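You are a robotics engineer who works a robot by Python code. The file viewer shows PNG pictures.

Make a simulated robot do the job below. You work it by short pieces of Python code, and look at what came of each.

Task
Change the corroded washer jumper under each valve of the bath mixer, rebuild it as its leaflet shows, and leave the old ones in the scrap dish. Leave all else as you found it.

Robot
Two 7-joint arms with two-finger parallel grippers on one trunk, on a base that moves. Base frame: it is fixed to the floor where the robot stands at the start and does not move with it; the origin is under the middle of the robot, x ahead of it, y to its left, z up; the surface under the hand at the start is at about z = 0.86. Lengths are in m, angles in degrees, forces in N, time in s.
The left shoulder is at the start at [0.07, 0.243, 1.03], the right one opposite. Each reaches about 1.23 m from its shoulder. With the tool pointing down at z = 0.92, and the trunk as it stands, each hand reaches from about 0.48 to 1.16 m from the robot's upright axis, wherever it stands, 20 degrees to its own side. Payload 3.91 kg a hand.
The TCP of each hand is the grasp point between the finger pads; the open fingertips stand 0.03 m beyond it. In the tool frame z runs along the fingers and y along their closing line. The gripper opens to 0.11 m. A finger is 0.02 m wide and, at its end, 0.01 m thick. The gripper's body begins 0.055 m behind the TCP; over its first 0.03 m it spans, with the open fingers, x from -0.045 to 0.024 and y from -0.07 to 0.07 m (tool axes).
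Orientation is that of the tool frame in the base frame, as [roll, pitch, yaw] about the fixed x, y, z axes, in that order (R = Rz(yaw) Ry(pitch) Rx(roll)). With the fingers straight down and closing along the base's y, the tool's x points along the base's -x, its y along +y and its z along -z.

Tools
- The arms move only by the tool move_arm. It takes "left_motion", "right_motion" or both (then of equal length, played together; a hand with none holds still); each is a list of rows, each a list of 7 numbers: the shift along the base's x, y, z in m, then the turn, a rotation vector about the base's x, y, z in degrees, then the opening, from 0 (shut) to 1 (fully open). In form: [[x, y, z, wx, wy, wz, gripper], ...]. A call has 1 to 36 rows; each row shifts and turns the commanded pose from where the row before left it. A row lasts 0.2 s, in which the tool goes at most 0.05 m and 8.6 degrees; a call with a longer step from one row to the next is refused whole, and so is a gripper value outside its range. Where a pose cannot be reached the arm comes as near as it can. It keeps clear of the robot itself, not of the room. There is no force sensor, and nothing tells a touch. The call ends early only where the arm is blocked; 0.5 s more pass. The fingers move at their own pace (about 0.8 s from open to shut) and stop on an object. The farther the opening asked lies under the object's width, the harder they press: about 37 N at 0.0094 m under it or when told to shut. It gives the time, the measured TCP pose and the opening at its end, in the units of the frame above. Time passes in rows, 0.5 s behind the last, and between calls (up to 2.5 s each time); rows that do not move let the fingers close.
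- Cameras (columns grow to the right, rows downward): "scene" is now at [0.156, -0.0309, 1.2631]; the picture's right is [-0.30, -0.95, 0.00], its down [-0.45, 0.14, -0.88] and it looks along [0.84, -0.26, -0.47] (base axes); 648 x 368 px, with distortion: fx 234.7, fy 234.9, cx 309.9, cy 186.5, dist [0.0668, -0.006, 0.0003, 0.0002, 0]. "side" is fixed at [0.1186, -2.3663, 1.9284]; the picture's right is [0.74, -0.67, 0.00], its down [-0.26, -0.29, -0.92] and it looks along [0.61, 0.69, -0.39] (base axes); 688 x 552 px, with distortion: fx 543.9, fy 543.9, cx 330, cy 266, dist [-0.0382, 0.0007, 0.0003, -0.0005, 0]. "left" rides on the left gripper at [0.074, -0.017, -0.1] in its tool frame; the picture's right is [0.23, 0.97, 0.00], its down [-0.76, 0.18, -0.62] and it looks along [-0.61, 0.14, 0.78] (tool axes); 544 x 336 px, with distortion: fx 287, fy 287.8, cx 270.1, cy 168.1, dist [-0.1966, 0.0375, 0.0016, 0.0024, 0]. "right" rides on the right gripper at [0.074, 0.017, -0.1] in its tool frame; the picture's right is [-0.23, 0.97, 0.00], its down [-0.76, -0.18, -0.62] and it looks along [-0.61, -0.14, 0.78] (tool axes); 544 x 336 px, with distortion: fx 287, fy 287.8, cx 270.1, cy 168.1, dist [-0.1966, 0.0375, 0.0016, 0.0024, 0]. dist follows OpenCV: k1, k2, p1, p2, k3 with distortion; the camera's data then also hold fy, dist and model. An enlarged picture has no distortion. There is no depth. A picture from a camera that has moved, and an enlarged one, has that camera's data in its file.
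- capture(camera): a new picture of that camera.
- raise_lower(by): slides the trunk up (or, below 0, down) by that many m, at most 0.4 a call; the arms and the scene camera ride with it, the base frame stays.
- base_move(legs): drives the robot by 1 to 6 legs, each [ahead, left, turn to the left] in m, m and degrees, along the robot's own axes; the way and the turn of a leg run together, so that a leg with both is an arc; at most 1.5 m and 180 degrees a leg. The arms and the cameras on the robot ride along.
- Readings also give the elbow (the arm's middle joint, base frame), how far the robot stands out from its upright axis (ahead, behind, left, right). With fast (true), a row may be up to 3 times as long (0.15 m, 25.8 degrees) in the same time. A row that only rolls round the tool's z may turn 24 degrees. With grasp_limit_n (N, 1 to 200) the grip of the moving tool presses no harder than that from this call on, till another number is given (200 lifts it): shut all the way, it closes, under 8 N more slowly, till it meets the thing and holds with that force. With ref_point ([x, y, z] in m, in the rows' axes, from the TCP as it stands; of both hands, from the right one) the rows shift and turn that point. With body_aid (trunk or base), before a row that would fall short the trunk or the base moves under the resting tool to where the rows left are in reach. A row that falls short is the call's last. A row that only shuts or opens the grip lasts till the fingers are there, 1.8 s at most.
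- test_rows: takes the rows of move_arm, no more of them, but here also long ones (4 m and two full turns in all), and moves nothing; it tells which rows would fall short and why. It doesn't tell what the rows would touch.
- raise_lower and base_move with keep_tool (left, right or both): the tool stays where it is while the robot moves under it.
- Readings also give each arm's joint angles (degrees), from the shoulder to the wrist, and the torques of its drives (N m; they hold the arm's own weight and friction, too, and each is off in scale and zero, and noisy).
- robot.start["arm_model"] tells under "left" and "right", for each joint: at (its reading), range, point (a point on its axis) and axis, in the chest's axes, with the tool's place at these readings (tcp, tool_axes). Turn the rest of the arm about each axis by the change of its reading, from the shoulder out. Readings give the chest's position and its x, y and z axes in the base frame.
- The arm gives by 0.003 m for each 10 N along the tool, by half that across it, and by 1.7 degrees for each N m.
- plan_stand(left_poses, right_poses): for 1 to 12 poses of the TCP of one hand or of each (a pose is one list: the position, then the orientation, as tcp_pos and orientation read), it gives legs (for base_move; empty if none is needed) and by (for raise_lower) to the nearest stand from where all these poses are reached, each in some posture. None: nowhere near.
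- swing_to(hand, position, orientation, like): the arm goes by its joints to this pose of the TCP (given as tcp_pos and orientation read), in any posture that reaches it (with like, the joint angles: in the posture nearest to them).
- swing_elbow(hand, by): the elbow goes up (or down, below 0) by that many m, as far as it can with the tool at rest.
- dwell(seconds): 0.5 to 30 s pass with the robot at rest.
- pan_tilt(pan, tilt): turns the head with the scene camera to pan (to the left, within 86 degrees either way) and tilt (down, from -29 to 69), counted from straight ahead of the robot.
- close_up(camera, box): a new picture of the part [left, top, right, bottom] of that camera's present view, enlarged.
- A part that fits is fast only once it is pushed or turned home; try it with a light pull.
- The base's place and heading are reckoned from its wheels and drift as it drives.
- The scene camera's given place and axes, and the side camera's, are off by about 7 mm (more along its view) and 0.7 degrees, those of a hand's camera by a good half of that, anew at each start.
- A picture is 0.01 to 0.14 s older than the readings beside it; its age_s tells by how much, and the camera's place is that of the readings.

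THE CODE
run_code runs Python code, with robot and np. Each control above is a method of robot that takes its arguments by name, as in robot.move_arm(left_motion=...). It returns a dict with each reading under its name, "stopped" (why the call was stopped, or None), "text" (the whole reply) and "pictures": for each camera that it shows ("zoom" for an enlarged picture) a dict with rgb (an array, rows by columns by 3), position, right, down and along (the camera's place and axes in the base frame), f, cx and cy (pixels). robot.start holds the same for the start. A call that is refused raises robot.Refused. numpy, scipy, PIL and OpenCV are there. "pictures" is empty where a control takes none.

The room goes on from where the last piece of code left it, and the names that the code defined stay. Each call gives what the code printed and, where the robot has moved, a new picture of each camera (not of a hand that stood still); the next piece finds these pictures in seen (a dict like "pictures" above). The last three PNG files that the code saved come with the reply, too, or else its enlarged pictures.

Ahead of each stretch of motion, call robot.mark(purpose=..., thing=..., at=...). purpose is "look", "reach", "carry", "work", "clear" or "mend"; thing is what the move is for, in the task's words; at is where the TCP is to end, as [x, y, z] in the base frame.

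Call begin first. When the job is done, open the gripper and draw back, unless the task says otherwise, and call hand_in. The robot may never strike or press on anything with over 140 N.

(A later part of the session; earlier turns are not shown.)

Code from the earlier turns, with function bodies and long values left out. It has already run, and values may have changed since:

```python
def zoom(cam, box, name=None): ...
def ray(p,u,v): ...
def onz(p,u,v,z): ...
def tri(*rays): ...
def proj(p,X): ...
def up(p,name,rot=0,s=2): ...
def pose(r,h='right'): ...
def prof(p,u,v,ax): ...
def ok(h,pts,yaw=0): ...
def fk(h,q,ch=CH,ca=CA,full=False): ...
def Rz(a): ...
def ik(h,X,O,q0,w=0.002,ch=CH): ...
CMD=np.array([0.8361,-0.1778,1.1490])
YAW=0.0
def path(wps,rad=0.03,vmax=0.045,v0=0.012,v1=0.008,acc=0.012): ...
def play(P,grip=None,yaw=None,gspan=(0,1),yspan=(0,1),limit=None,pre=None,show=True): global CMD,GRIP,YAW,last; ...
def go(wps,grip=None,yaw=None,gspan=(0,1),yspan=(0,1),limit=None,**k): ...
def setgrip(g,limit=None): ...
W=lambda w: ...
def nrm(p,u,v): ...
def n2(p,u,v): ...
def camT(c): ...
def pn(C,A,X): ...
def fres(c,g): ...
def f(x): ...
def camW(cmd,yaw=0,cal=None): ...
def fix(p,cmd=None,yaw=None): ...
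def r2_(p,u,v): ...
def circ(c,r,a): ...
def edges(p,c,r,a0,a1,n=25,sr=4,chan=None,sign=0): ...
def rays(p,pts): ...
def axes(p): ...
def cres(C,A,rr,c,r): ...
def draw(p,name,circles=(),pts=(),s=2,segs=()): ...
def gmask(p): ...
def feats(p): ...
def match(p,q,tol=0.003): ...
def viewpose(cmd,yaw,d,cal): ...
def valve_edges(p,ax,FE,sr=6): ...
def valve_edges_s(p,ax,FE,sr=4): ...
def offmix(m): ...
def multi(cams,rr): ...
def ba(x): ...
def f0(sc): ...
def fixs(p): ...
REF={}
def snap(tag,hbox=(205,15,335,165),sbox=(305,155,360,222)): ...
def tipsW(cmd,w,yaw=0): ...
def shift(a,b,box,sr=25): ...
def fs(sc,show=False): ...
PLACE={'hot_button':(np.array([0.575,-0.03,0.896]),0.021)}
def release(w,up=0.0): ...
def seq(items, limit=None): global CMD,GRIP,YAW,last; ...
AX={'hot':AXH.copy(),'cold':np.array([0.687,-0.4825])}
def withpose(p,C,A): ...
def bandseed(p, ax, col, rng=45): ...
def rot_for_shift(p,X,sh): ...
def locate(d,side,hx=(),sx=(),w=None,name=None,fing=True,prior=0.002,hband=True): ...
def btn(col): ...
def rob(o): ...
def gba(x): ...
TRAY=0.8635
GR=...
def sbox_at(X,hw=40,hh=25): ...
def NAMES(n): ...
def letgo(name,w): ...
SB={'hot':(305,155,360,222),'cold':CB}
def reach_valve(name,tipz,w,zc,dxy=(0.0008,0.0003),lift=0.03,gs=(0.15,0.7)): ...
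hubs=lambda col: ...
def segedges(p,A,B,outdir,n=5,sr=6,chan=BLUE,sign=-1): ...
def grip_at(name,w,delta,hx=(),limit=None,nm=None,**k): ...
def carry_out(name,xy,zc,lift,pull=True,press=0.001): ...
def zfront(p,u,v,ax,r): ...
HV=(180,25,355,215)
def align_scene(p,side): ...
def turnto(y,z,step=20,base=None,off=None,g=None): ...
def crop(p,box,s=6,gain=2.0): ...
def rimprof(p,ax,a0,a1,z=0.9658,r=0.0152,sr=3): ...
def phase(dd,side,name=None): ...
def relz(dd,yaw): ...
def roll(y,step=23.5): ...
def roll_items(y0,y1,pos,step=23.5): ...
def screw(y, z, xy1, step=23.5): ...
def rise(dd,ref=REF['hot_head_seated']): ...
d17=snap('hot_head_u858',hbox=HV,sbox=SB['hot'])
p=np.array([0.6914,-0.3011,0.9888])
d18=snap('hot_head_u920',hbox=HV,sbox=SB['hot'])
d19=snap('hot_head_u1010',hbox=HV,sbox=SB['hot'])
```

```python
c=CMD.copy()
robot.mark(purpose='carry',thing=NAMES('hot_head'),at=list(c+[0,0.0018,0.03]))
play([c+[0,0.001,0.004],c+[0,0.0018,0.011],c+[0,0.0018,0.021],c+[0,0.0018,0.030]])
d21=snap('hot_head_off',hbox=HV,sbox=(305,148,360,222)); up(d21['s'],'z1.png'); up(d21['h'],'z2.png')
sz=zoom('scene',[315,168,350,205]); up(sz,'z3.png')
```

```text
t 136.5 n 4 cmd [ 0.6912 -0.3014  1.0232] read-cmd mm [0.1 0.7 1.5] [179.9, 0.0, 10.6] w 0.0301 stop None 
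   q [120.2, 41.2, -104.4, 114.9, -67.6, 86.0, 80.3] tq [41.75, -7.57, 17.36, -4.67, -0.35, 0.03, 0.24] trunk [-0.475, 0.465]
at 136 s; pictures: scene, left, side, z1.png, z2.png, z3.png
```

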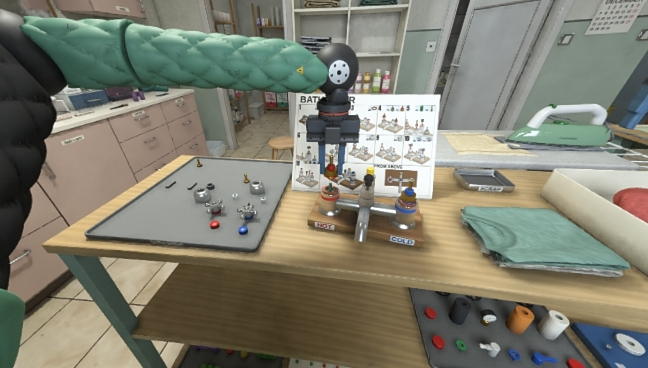

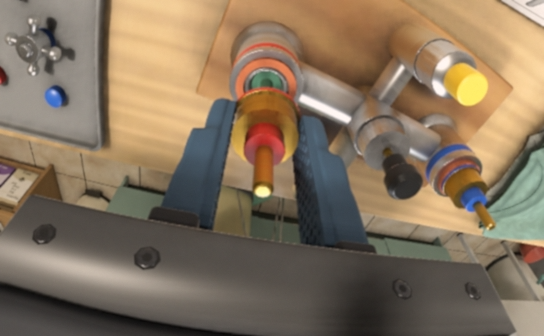

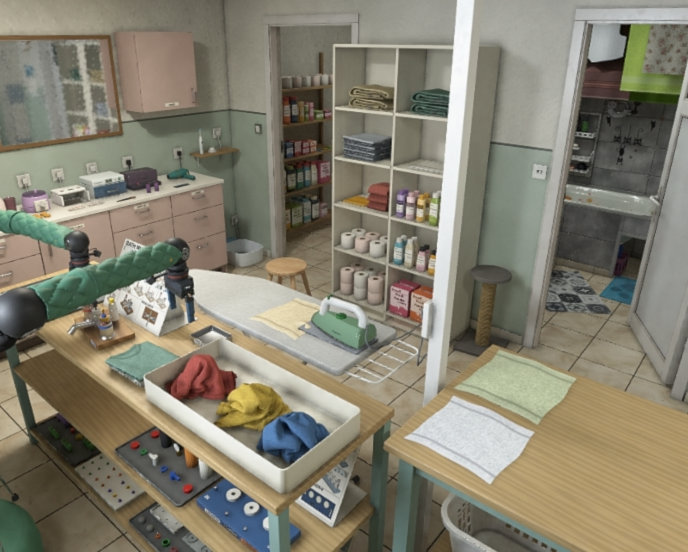

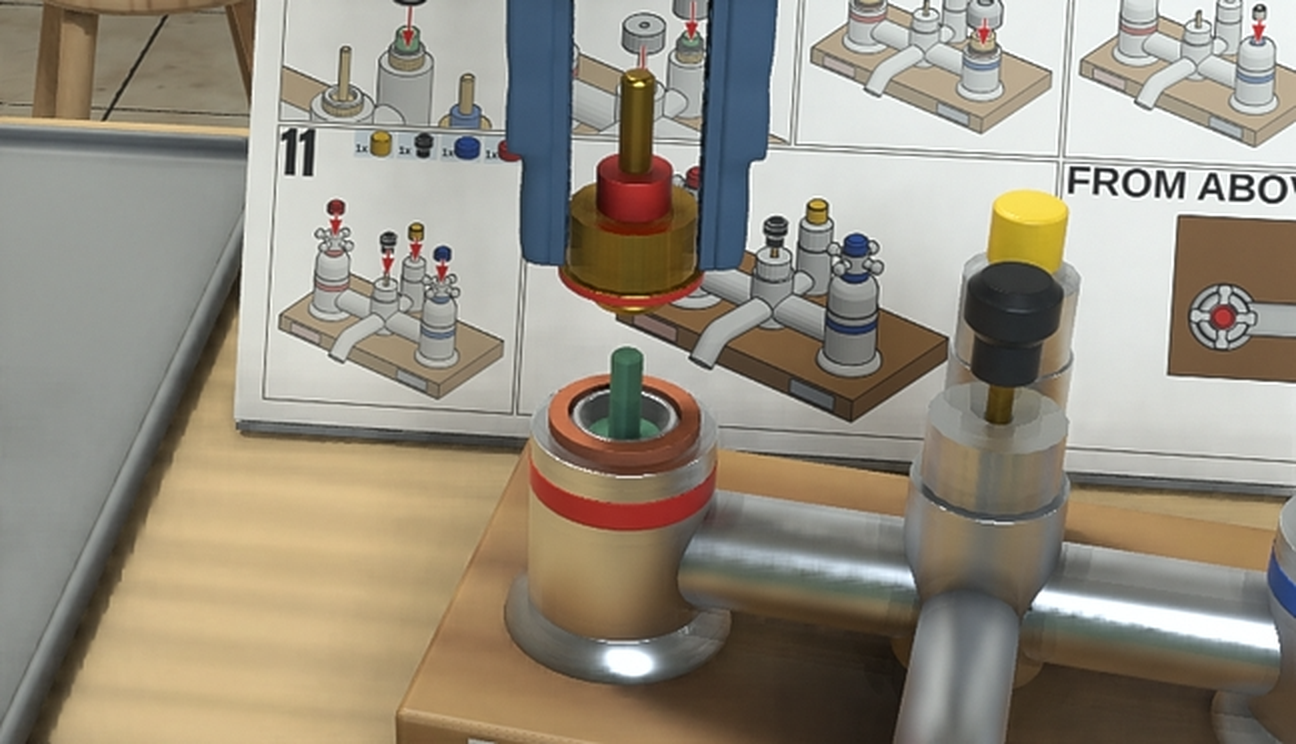

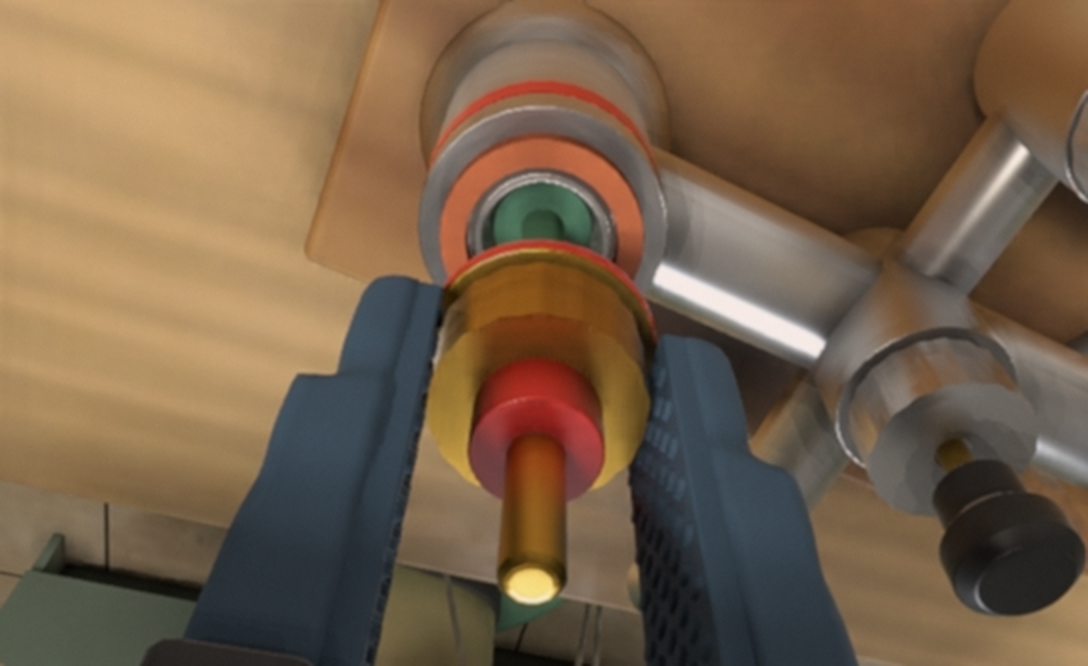

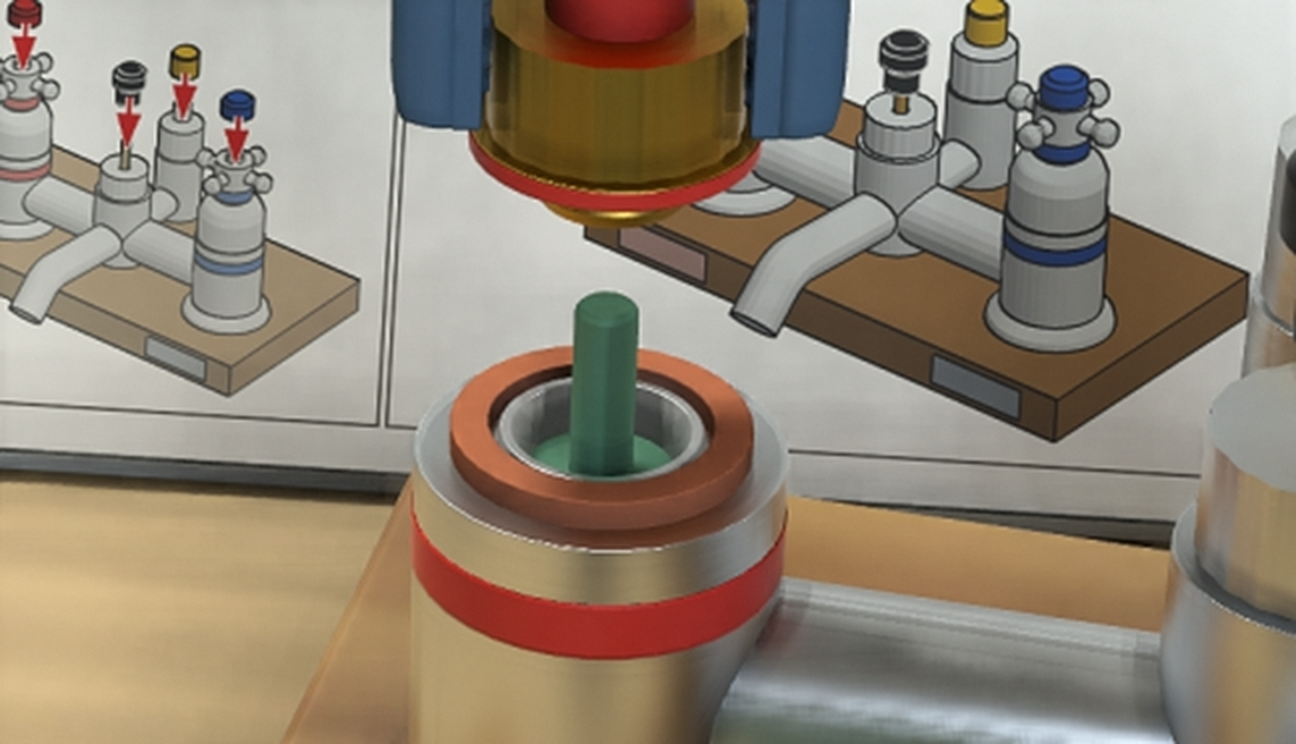

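```python
q=align_scene(sz,'hot'); a=AX['hot']
for n,uv in [('stem top',(607,305)),('stem L',(573,360)),('stem R',(637,360)),('bore L',(512,432)),('bore R',(694,438)),('neck L',(497,428)),('neck R',(708,436)),('ring in L',(488,420)),('ring in R',(713,428))]: print(n,np.round(prof(q,(uv[0]-.5)/2,(uv[1]-.5)/2,a),4))
def kfor(wps,dyaw,k):
    k=dict(k); k.setdefault('vmax',0.045)
    while len(path(wps,**k))*8.4<abs(dyaw): k['vmax']*=0.95
    return k
def carry_out(name,xy,zc,lift,pull=True,press=0.001,yaw=None):
    z=TRAY+GR[name]['off'][2]+0.03-press; c=CMD.copy(); yaw=YAW if yaw is None else yaw; PLACE[name]=(np.array([*xy,z]),last['left_grip_width'],yaw)
    robot.mark(purpose='carry',thing=NAMES(name),at=[*xy,z])
    its=[{'P':[c+[0,0,dz] for dz in (0.002,0.006,0.013)]}] if pull else []
    mid=np.array([xy[0]+0.15*(c[0]-xy[0]),xy[1]+0.3*(c[1]-xy[1]),zc]); wps=[(c[0],c[1],zc),mid,(*xy,z+0.075),(*xy,z+0.008)]
    its.append({'wps':wps,'yaw':yaw,'k':kfor(wps,(yaw-YAW)*1.1,dict(rad=[max(zc-c[2]-lift,0.005),0.07,0.03],v0=0.014,v1=0.010))})
    its.append({'P':[np.array([*xy,z+0.003]),np.array([*xy,z])]})
    seq(its)
GR['hot_head']=dict(off=np.array([0,0,0.0129]))
carry_out('hot_head',(0.757,0.035),1.06,0.005,pull=False,press=0.0015,yaw=90)
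d=snap('hot_head_down',hbox=HV,sbox=sbox_at(CMD-[0,0,.02])); up(d['h'],'z1.png',s=1); up(d['s'],'z2.png')
```

```text
stem top [0.0001 0.965 ]
stem L [0.0039 0.957 ]
stem R [0.004  0.9573]
bore L [0.0112 0.9463]
bore R [0.0115 0.9465]
neck L [0.0131 0.9469]
neck R [0.0133 0.9469]
ring in L [0.0142 0.948 ]
ring in R [0.0138 0.9481]
t 140.2 n 16 cmd [0.757  0.035  0.9049] read-cmd mm [-1.7  2.   2.7] [179.9, 0.1, -89.6] w 0.0301 stop None 
   q [107.6, 67.3, -103.5, 106.2, -83.1, 90.6, -51.7] tq [31.91, -12.17, 18.26, -0.61, -0.26, -0.48, 0.0] trunk [-0.475, 0.465]
at 140 s; pictures: scene, left, side, z1.png, z2.png
```

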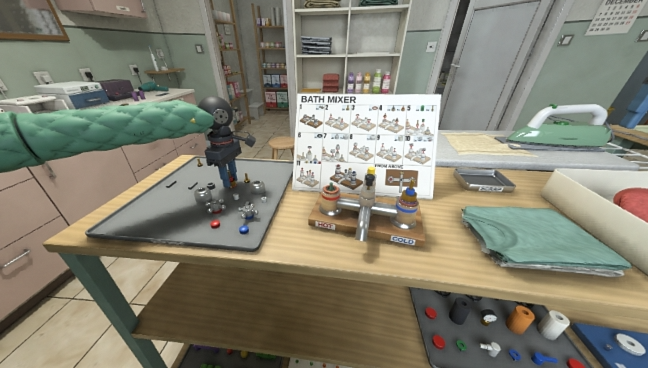

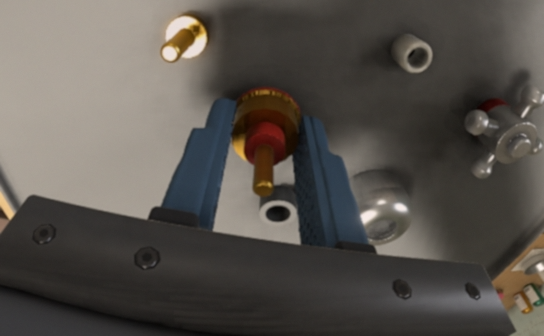

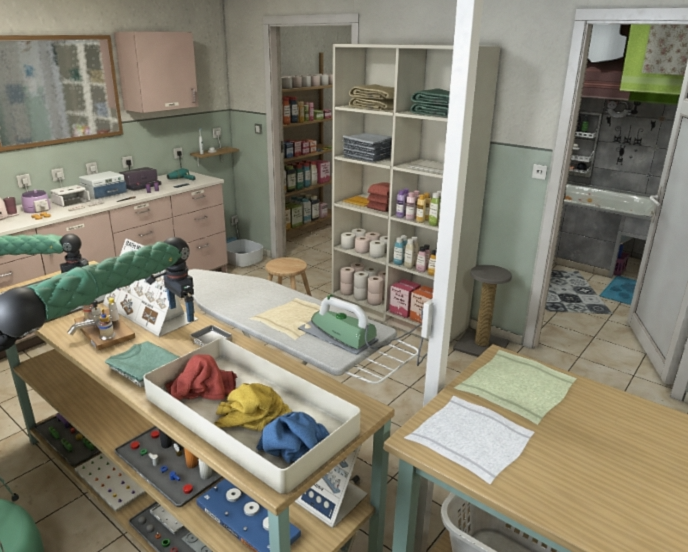

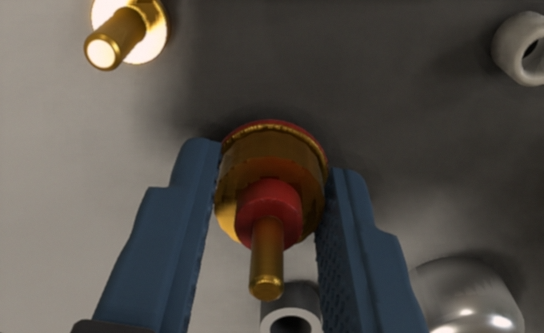

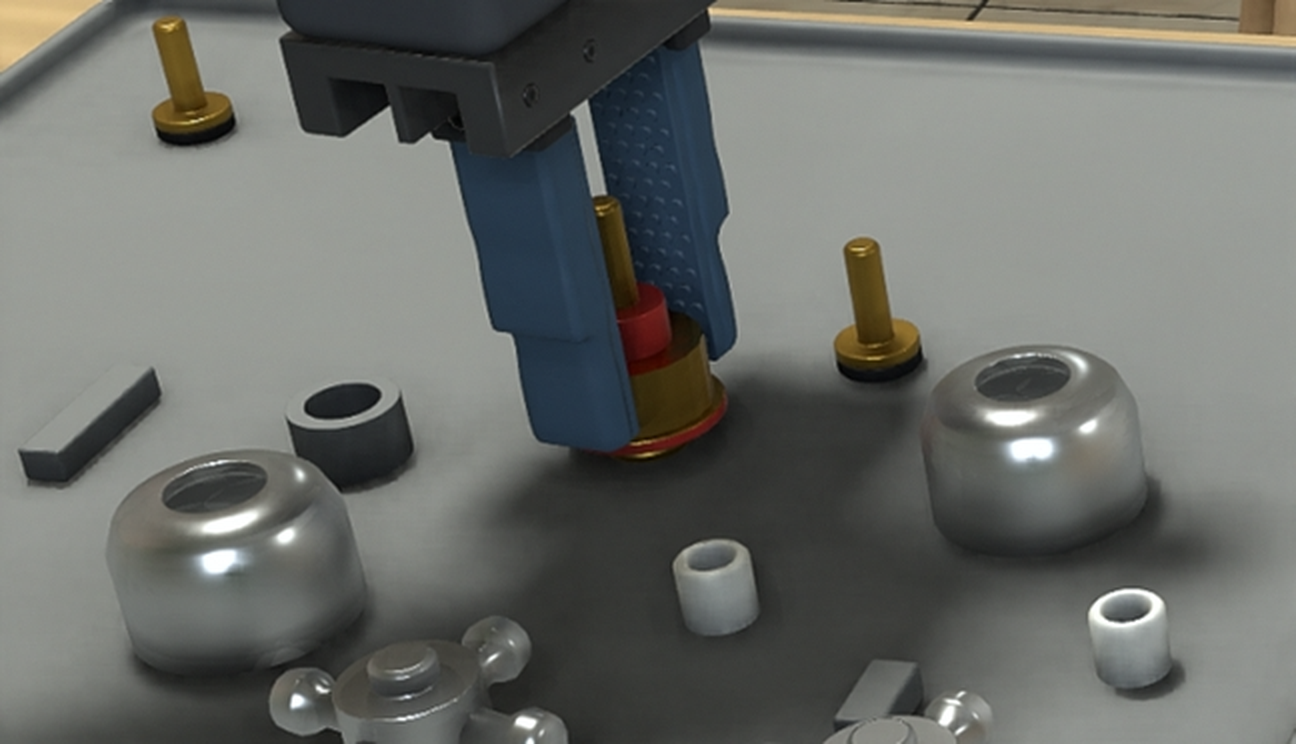

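```python
d2=letgo('hot_head',0.044); up(d2['h'],'z1.png',s=1); up(d2['s'],'z2.png',s=1); print(shift(d['h'],d2['h'],(240,175,305,300)),shift(d['h'],d2['h'],(80,5,170,75)))
```

```text
t 141.5 n 1 cmd [0.757  0.035  0.9049] read-cmd mm [0.7 0.4 0.6] [179.8, 0.1, -89.6] w 0.0443 stop None 
   q [107.4, 67.3, -103.5, 106.3, -83.2, 90.5, -51.5] tq [34.41, -13.19, 20.93, -1.8, -0.4, 0.17, -0.04] trunk [-0.475, 0.465]
(array([1.1529, 9.1814]), np.float32(0.95379454)) (array([-0.8005,  8.7498]), np.float32(0.9788506))
at 142 s; pictures: scene, left, side, z1.png, z2.png
```

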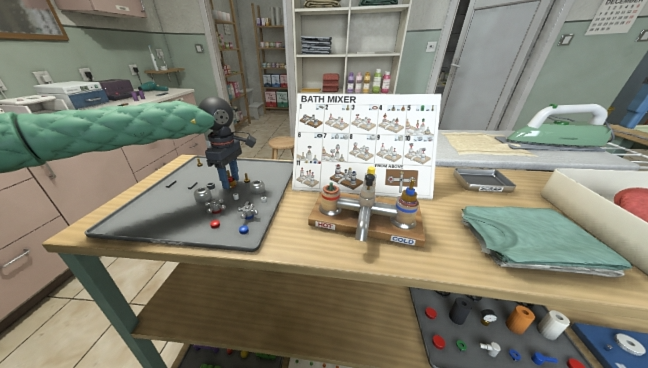

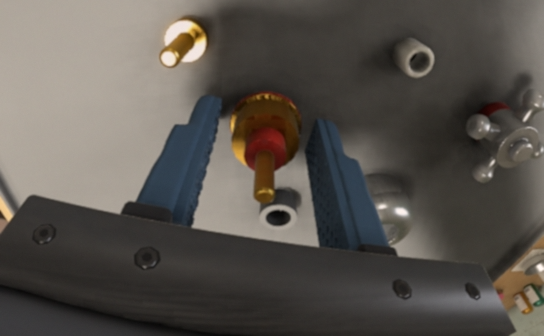

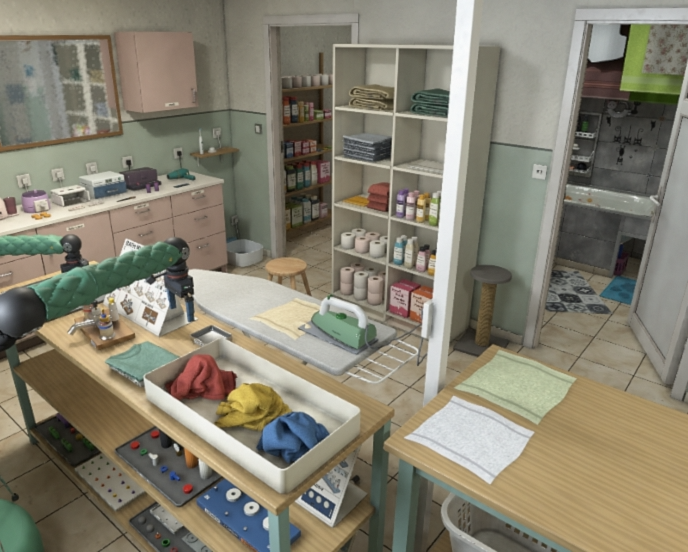

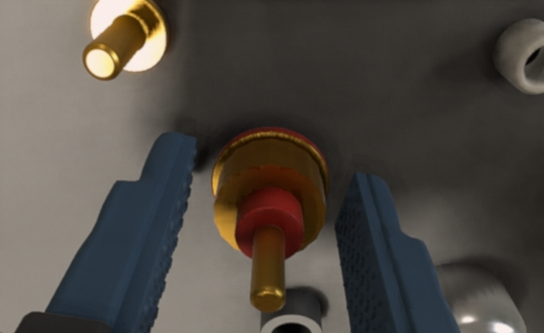

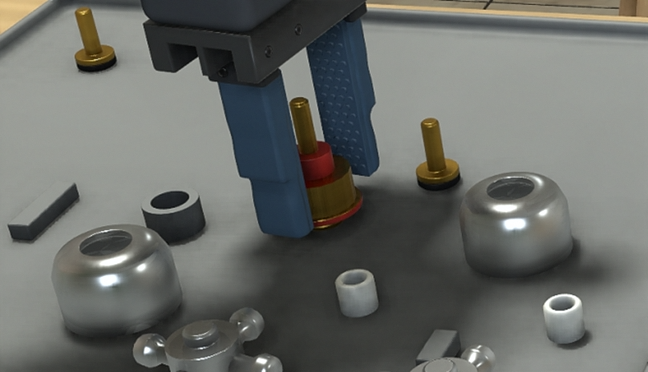

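```python
def reach_valve(name,tipz,w,zc,dxy=(0.0008,0.0003),lift=0.03,gs=(0.15,0.7),yaw=None,ys=(0.15,0.92),hbox=None):
    side=name.split('_')[0]; ax=AX[side]+dxy; c=CMD.copy(); z=tipz+0.03; yaw=YAW if yaw is None else yaw
    robot.mark(purpose='reach',thing=NAMES(name),at=[*ax,z])
    mid=np.array([c[0]+0.15*(ax[0]-c[0]),c[1]+0.3*(ax[1]-c[1]),zc]); wps=[c+[0,0,lift+0.04],mid,(*ax,zc),(*ax,z)]
    k=kfor(wps,(yaw-YAW)/(ys[1]-ys[0]),dict(rad=[0.04,0.07,max(min(0.03,zc-z-0.025),0.005)],v1=0.006))
    seq([{'wps':wps,'g':W(w),'gs':gs,'yaw':yaw,'ys':ys,'k':k}])
    return snap(name+'_pre',hbox=hbox or HV,sbox=SB[side])
d=reach_valve('cold_head',0.9538,0.044,1.06,dxy=(-0.0022,0.0008),lift=0.05,yaw=-30)
tip=locate(d,'cold',name=('z1.png','z2.png'))
```

```text
t 146.4 n 19 cmd [ 0.688  -0.4815  0.9838] read-cmd mm [0.4 2.3 0.1] [-180.0, 0.0, 150.4] w 0.0443 stop None 
   q [104.2, 24.0, -89.4, 108.4, -76.2, 91.6, -125.0] tq [45.18, -0.6, 18.57, -4.72, -0.2, 0.04, 0.07] trunk [-0.475, 0.465]
tip-axis mm [ 0.81 -0.25] tip z 0.9541 dev mm [ 3.01 -1.1   0.34] rot [-0.05 -0.07  0.01] rms 0.41 nf [5, 5]
at 146 s; pictures: scene, left, side, z1.png, z2.png
```

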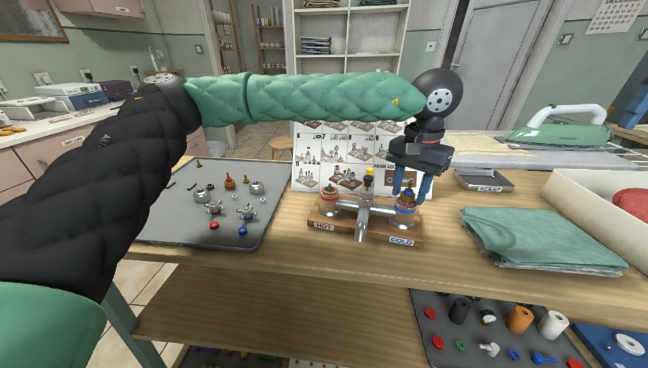

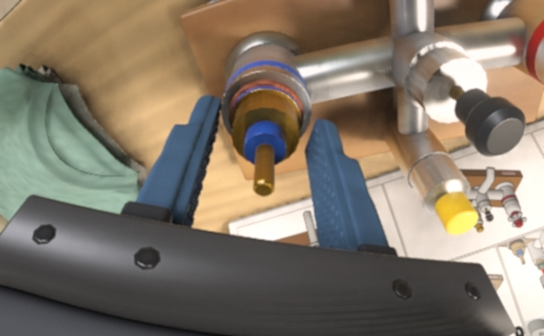

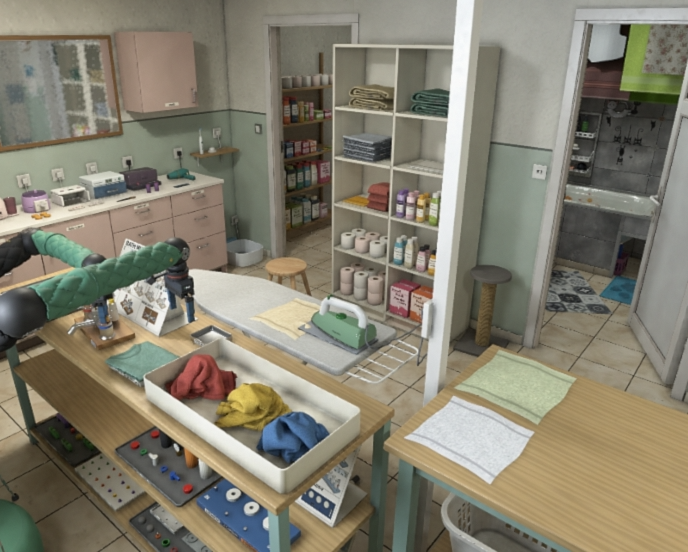

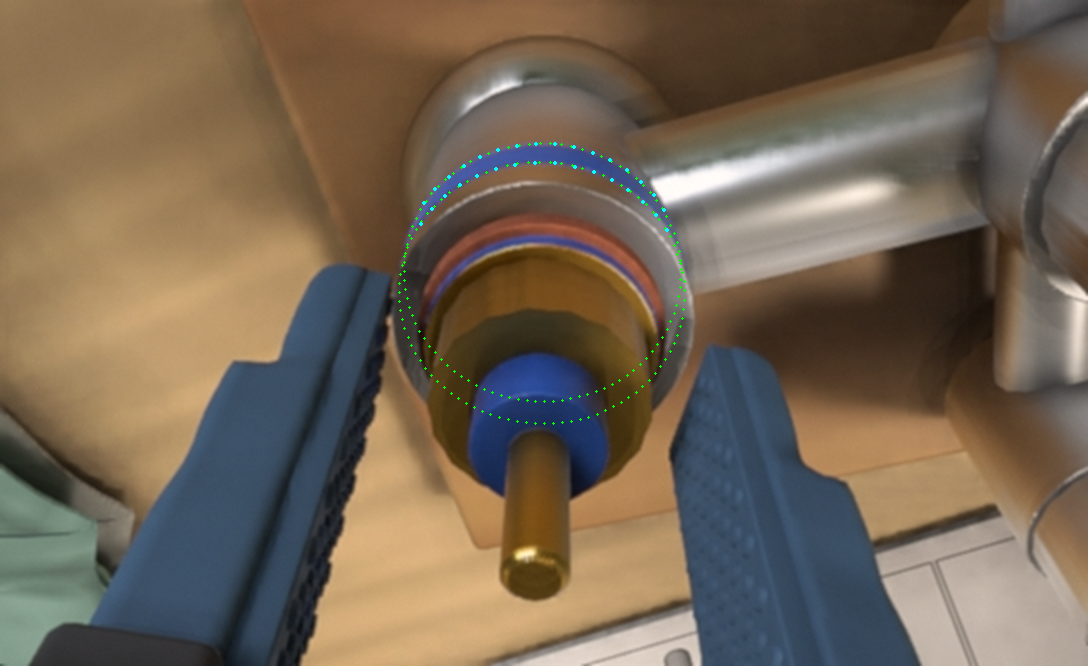

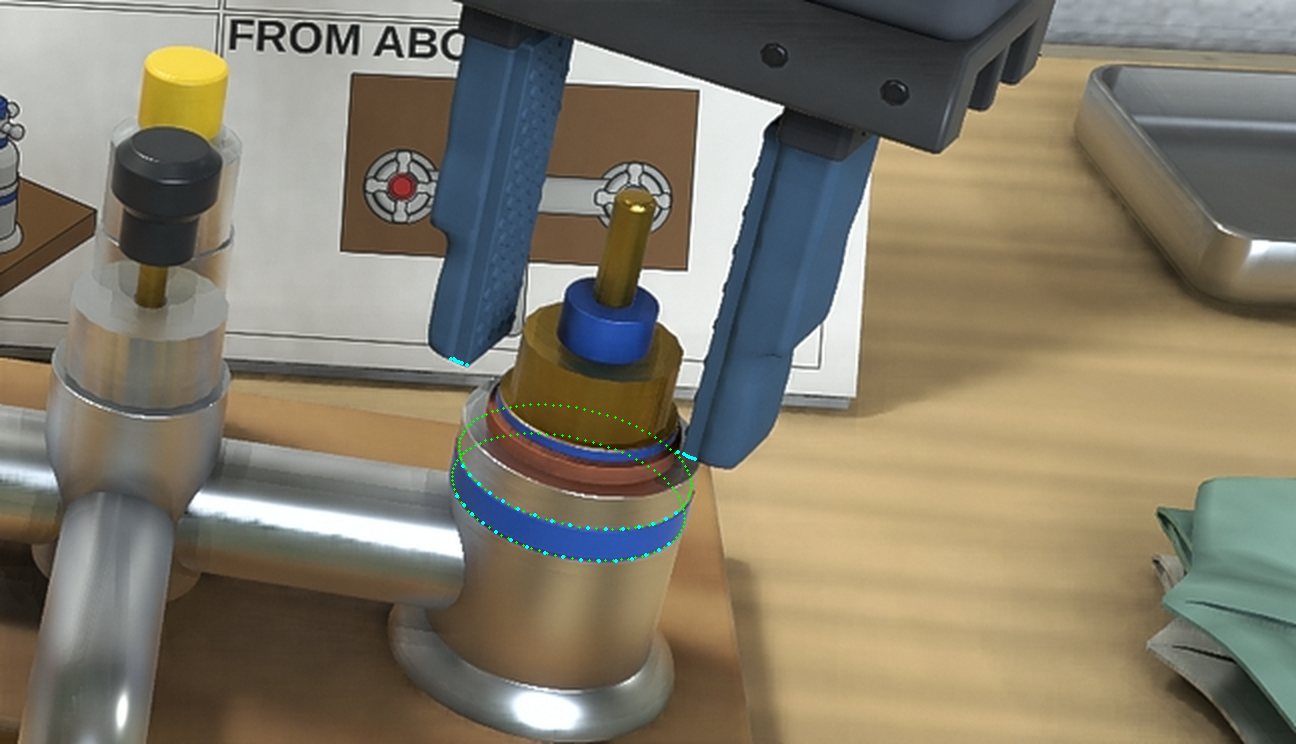

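```python
d=grip_at('cold_head',0.038,np.array([-0.0006,0.0002,0]))
XYC=CMD[:2].copy(); Z0=CMD[2]
robot.mark(purpose='work',thing=NAMES('cold_head'),at=list(CMD))
def stroke(xy,z,y1,slow=1,step=23.5):
    q=np.r_[xy,z]; a=8*np.sign(y1-YAW)*slow
    return [{'P':[q]*slow,'yaw':YAW+a}]+roll_items(YAW+a,y1,q,step)
def windback(xy,z,y0,y1,w=0.042):
    q=np.r_[xy,z]; a=8*np.sign(y1-y0)
    return [{'g':W(w)},{'P':[q],'yaw':y0+a}]+roll_items(y0+a,y1,q)
seq(stroke(XYC,Z0+0.0007,255,slow=3))
dA=snap('cold_head_s1',hbox=HV,sbox=SB['cold'])
seq(windback(XYC,Z0+0.0014,255,-30))
dB=snap('cold_head_b1',hbox=HV,sbox=SB['cold']); locate(dB,'cold'); up(dB['s'],'z1.png')
def rise_c(dd,ref=REF['cold_head_pre']):
    v=shift(ref['s'],dd['s'],(195,255,340,365)); a=shift(ref['s'],dd['s'],(298,92,330,135),35); b=shift(ref['s'],dd['s'],(281,140,329,182),35)
    print('rise mm spindle %.2f gland %.2f'%((v[0][1]-a[0][1])/2.2,(v[0][1]-b[0][1])/2.12),'dx',(a[0][0]-v[0][0]).round(2),a[1],b[1])
rise_c(dB)
```

```text
t 148.0 n 3 cmd [ 0.6874 -0.4813  0.9838] read-cmd mm [0.5 2.2 0.6] [180.0, -0.2, 150.5] w 0.0301 stop None 
   q [104.2, 23.9, -89.4, 108.3, -76.0, 91.8, -125.0] tq [44.39, -3.03, 18.05, -3.06, 0.03, 0.09, 0.07] trunk [-0.475, 0.465]
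tip-axis mm [0.52 0.09] tip z 0.9536 dev mm [ 3.32 -0.96 -0.2 ] rot [ 0.03 -0.03 -0.03] rms 0.53 nf [5, 2]
t 151.5 n 15 cmd [ 0.6874 -0.4813  0.9845] read-cmd mm [-0.1  0.1  2.3] [179.8, 0.1, 75.1] w 0.0301 stop None 
   q [132.9, 16.4, -122.3, 108.6, -53.6, 64.3, 146.7] tq [40.91, 1.19, 12.44, -9.07, -0.48, 0.66, 0.17] trunk [-0.475, 0.465]
t 155.0 n 14 cmd [ 0.6874 -0.4813  0.9852] read-cmd mm [-1.2  1.   1.1] [-179.9, 0.0, 150.4] w 0.0422 stop None 
   q [104.0, 24.0, -88.8, 108.5, -76.1, 92.2, -125.0] tq [45.99, -1.99, 18.94, -2.35, -0.39, 0.26, 0.05] trunk [-0.475, 0.465]
tip-axis mm [-0.3   0.78] tip z 0.9568 dev mm [ 2.5  -0.27  1.6 ] rot [-0.05 -0.04  0.01] rms 0.42 nf [5, 5]
rise mm spindle -0.10 gland 1.62 dx -0.08 0.67947066 0.96432936
at 155 s; pictures: scene, side, z1.png
```

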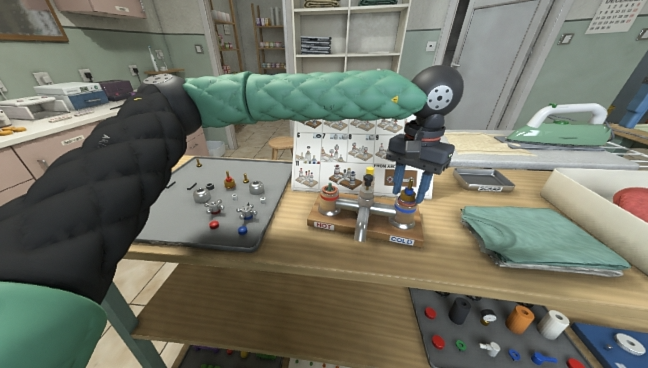

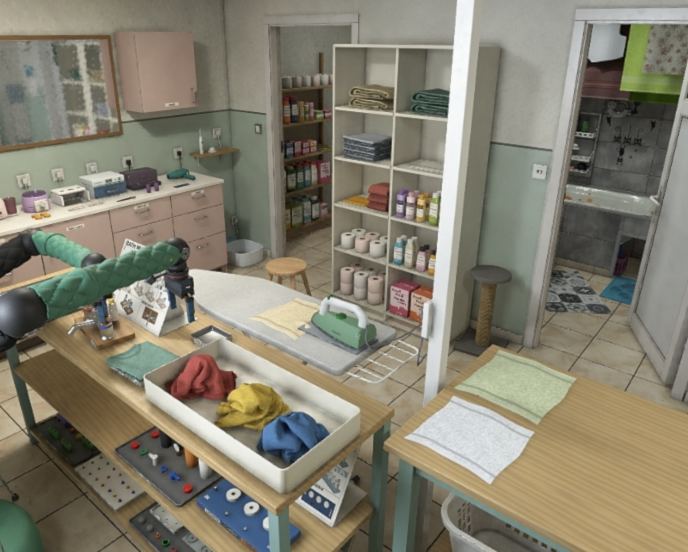

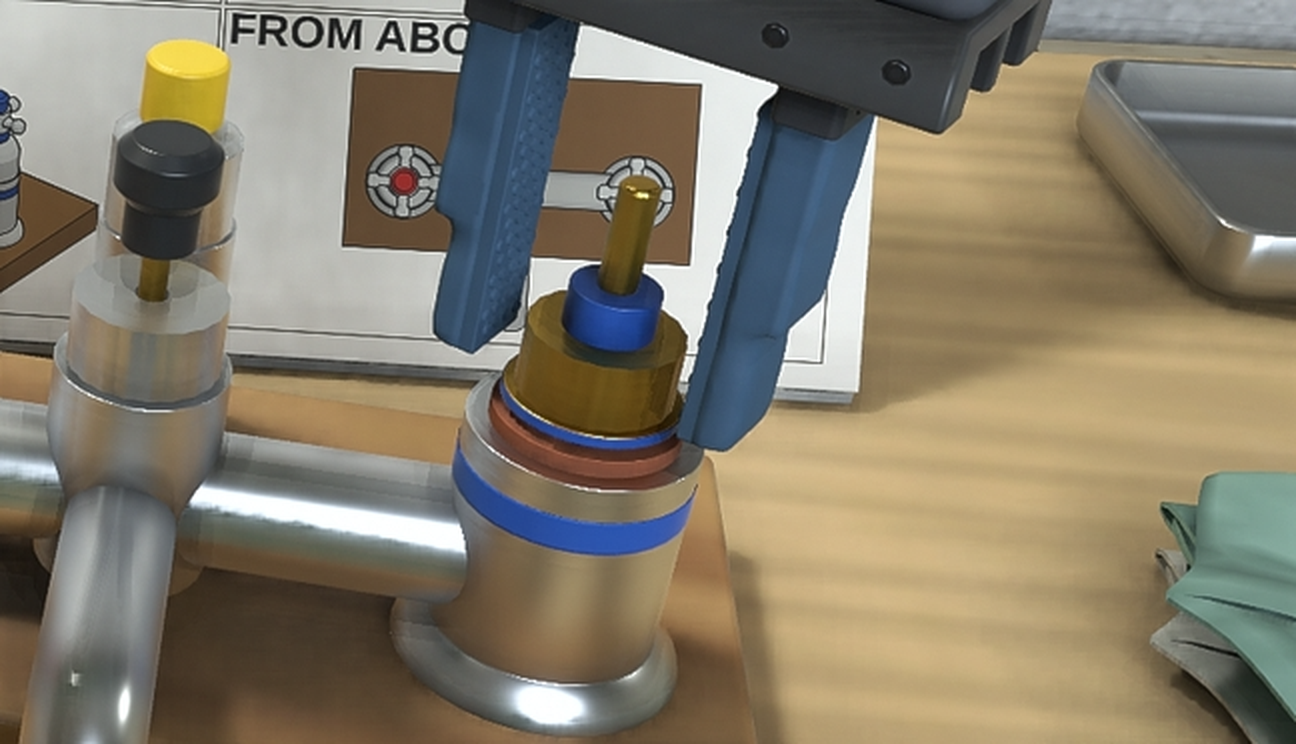

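```python
XYC=XYC+[0.0002,-0.0003]
for k in (1,2):
    seq([{'g':0}]+stroke(XYC,Z0+0.0014*k+0.0005,255))
    seq(windback(XYC,Z0+0.0014*(k+1)-0.0004,255,-30))
    dB=snap('cold_head_b%d'%(k+1),hbox=HV,sbox=SB['cold']); locate(dB,'cold'); rise_c(dB)
up(dB['s'],'z1.png')
```

```text
t 158.6 n 14 cmd [ 0.6876 -0.4816  0.9857] read-cmd mm [0.8 0.7 2.5] [179.8, -0.1, 75.3] w 0.0301 stop None 
   q [132.6, 16.5, -121.7, 108.3, -53.8, 65.2, 147.1] tq [36.72, -0.06, 13.32, -6.72, -0.31, -0.39, 0.05] trunk [-0.475, 0.465]
t 162.1 n 14 cmd [ 0.6876 -0.4816  0.9862] read-cmd mm [-1.2  1.1  2. ] [179.9, -0.1, 150.2] w 0.0423 stop None 
   q [103.9, 24.0, -88.9, 108.6, -76.3, 92.2, -125.1] tq [45.75, -3.7, 20.13, -3.25, -0.12, 0.17, -0.22] trunk [-0.475, 0.465]
tip-axis mm [-0.67  0.56] tip z 0.9572 dev mm [ 1.93 -0.19  0.97] rot [-0.03 -0.05  0.01] rms 0.41 nf [5, 5]
rise mm spindle 0.19 gland 2.66 dx 0.15 0.6670104 0.949134
t 165.8 n 14 cmd [ 0.6876 -0.4816  0.9871] read-cmd mm [0.8 2.7 1.6] [179.8, -0.2, 75.5] w 0.0298 stop None 
   q [132.3, 16.7, -121.4, 108.4, -54.3, 65.4, 147.6] tq [38.62, -3.38, 15.56, -7.99, 0.41, -0.6, 0.06] trunk [-0.475, 0.465]
t 169.3 n 14 cmd [ 0.6876 -0.4816  0.9876] read-cmd mm [-1.3  0.3  0.4] [179.9, -0.1, 150.0] w 0.042 stop None 
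   q [103.9, 23.9, -88.5, 108.4, -76.2, 92.7, -125.3] tq [48.12, -4.3, 19.77, -2.47, -0.37, 0.23, 0.17] trunk [-0.475, 0.465]
tip-axis mm [-0.65  0.62] tip z 0.9580 dev mm [ 1.96 -0.13  0.44] rot [-0.03 -0.03  0.01] rms 0.40 nf [5, 5]
rise mm spindle -0.13 gland 4.25 dx -0.06 0.60129136 0.7739669
at 169 s; pictures: scene, side, z1.png
```

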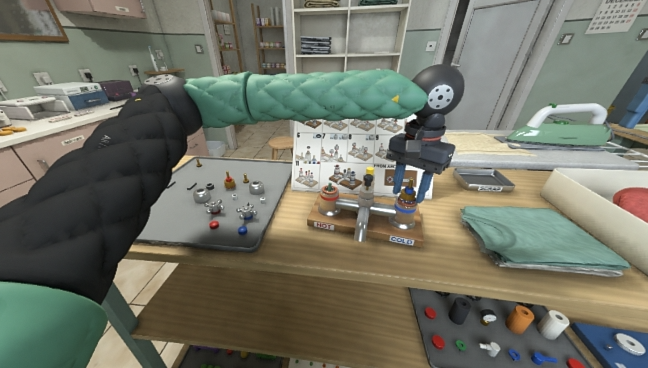

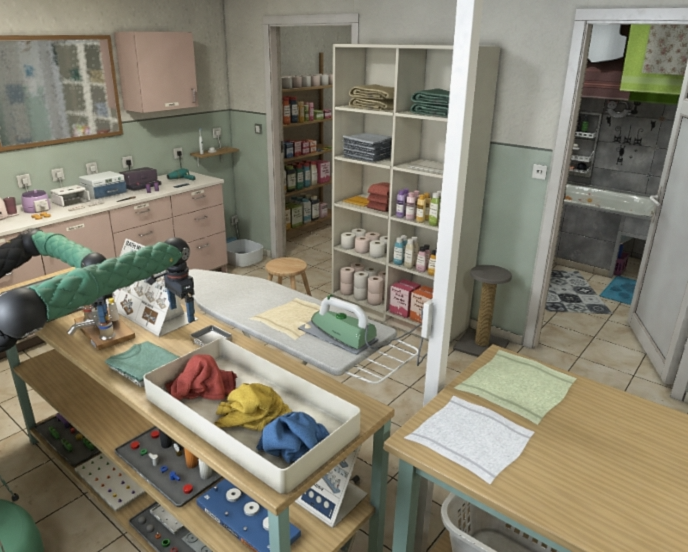

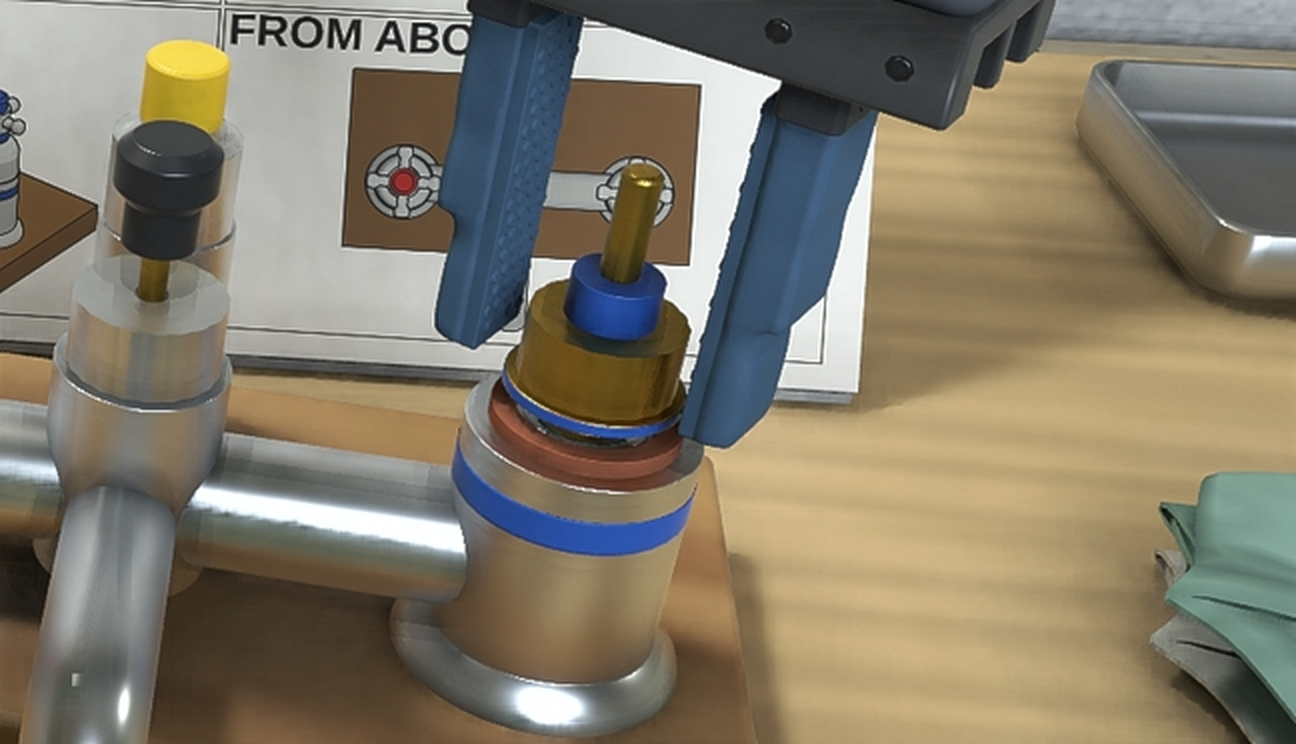

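```python
seq([{'g':0}]); dC=snap('cold_head_last',hbox=HV,sbox=SB['cold']); locate(dC,'cold')
GR['cold_head']=dict(off=np.array([0,0,dC['tip'][2]-0.00425-0.9419]))
seq(stroke(XYC,CMD[2]+0.0036,215))
dD=snap('cold_head_free',hbox=HV,sbox=SB['cold']); up(dD['s'],'z1.png'); up(dD['h'],'z2.png')
```

```text
t 170.1 n 1 cmd [ 0.6876 -0.4816  0.9876] read-cmd mm [-1.6  0.3  0.7] [179.8, -0.3, 150.3] w 0.0297 stop None 
   q [103.9, 23.8, -88.5, 108.3, -76.1, 92.8, -125.0] tq [46.91, -3.99, 19.5, -3.27, -0.35, -0.23, 0.01] trunk [-0.475, 0.465]
tip-axis mm [-0.52  0.74] tip z 0.9578 dev mm [ 2.08 -0.01  0.22] rot [ 0.04 -0.03 -0.02] rms 0.45 nf [5, 1]
t 173.1 n 12 cmd [ 0.6876 -0.4816  0.9912] read-cmd mm [-1.7  0.8  0.1] [179.9, -0.1, 35.3] w 0.0303 stop None 
   q [127.0, 19.5, -114.6, 108.4, -59.5, 71.0, 111.3] tq [42.58, -0.29, 17.62, -8.93, -0.86, 0.08, 0.15] trunk [-0.475, 0.465]
at 173 s; pictures: scene, left, side, z1.png, z2.png
```

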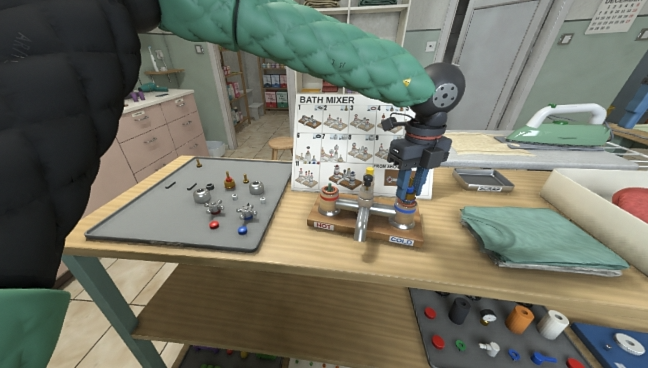

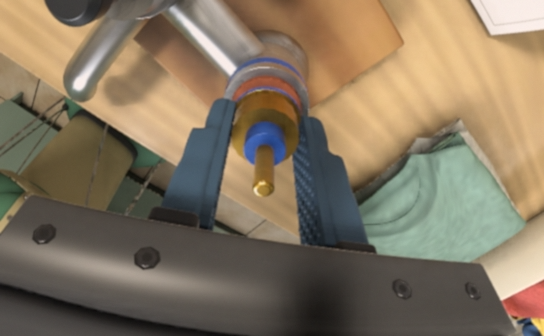

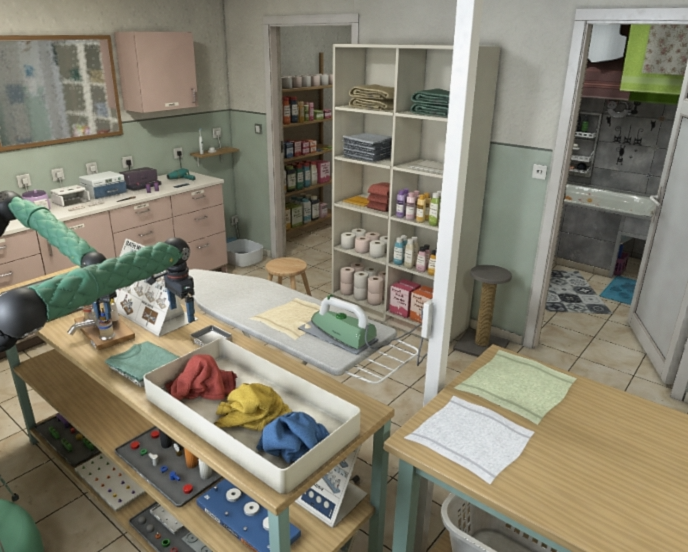

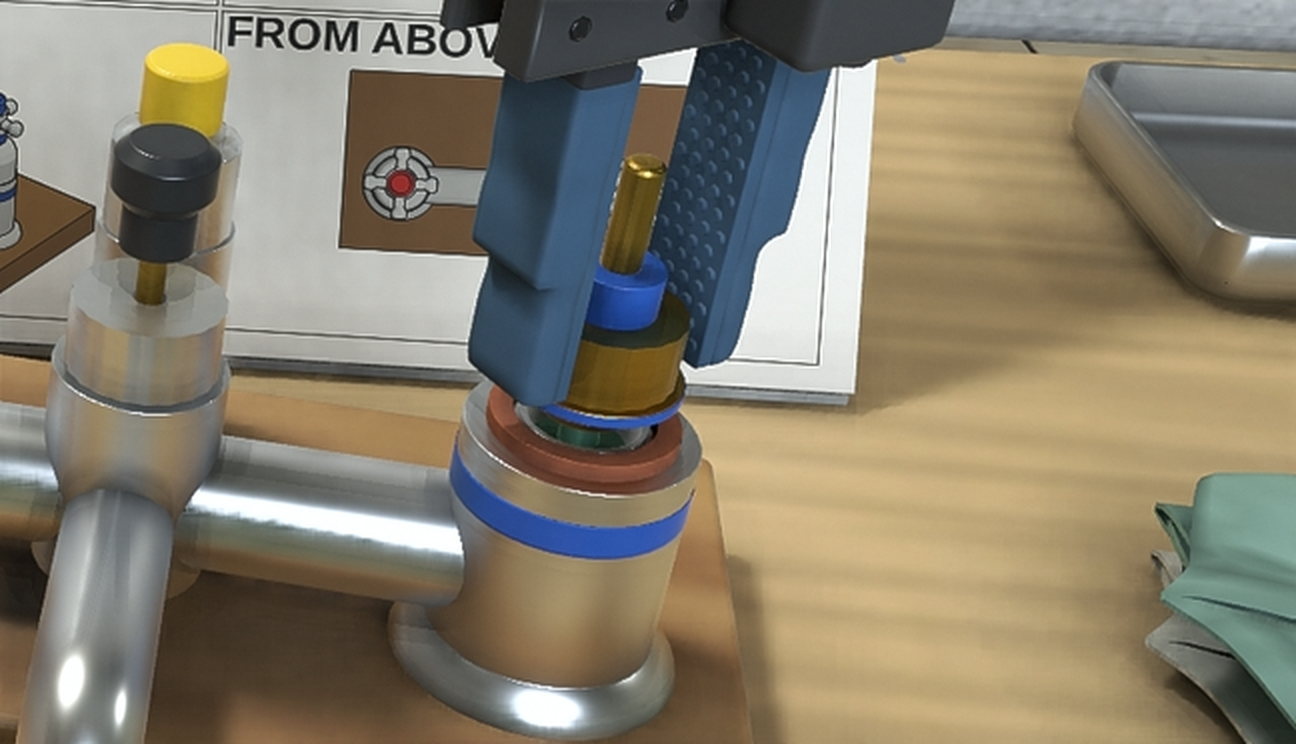

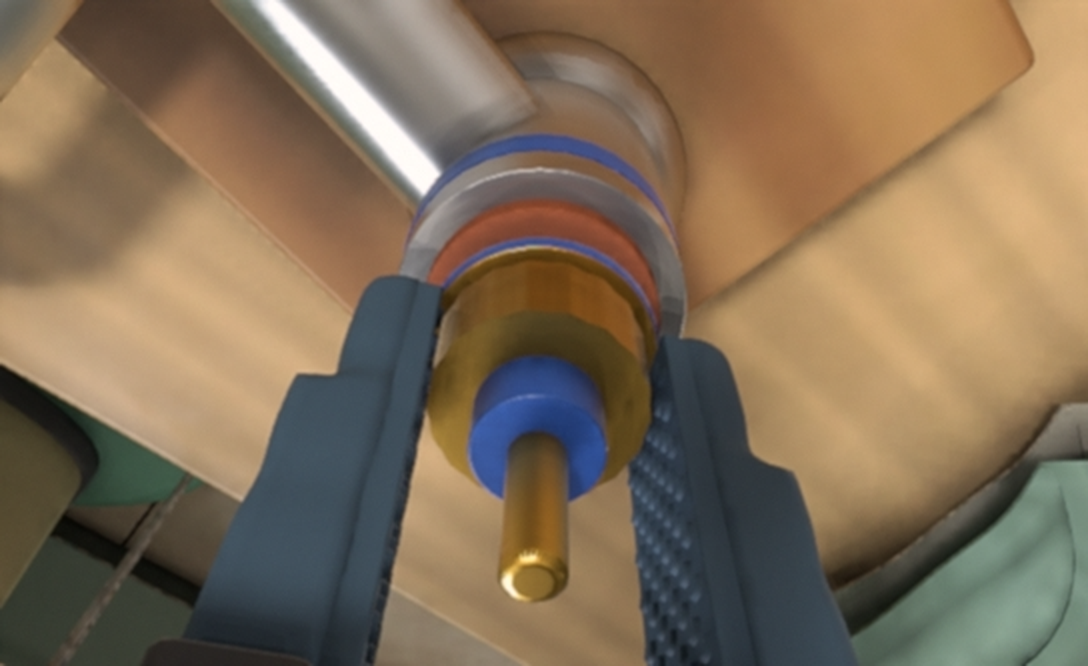

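```python
def carry_out(name,xy,zc,lift,pull=True,press=0.001,yaw=None,mid=None):
    z=TRAY+GR[name]['off'][2]+0.03-press; c=CMD.copy(); yaw=YAW if yaw is None else yaw; PLACE[name]=(np.array([*xy,z]),last['left_grip_width'],yaw)
    robot.mark(purpose='carry',thing=NAMES(name),at=[*xy,z])
    its=[{'P':[c+[0,0,dz] for dz in (0.002,0.006,0.013)]}] if pull else []
    mid=np.array([xy[0]+0.15*(c[0]-xy[0]),xy[1]+0.3*(c[1]-xy[1]),zc]) if mid is None else np.array([*mid,zc]); wps=[(c[0],c[1],zc),mid,(*xy,z+0.085),(*xy,z+0.008)]
    its.append({'wps':wps,'yaw':yaw,'ys':(0.1,1),'k':kfor(wps,(yaw-YAW)/0.9,dict(rad=[max(zc-c[2]-lift,0.005),0.09,0.03],v0=0.014,v1=0.010))})
    its.append({'P':[np.array([*xy,z+0.003]),np.array([*xy,z])]})
    seq(its)
print(GR['cold_head'])
carry_out('cold_head',(0.828,0.095),1.07,0.035,press=0.001,yaw=90,mid=(0.74,-0.08))
d=snap('cold_head_down',hbox=HV,sbox=sbox_at(CMD-[0,0,.02])); up(d['h'],'z1.png',s=1); up(d['s'],'z2.png')
```

```text
{'off': array([0.    , 0.    , 0.0117])}
t 178.3 n 25 cmd [0.828  0.095  0.9042] read-cmd mm [-1.3  1.8  2.5] [179.6, -0.1, -89.5] w 0.0296 stop None 
   q [112.1, 63.1, -111.9, 93.1, -80.4, 87.3, -61.9] tq [35.64, -13.6, 19.05, -1.87, -0.34, -0.1, -0.26] trunk [-0.475, 0.465]
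at 178 s; pictures: scene, left, side, z1.png, z2.png
```

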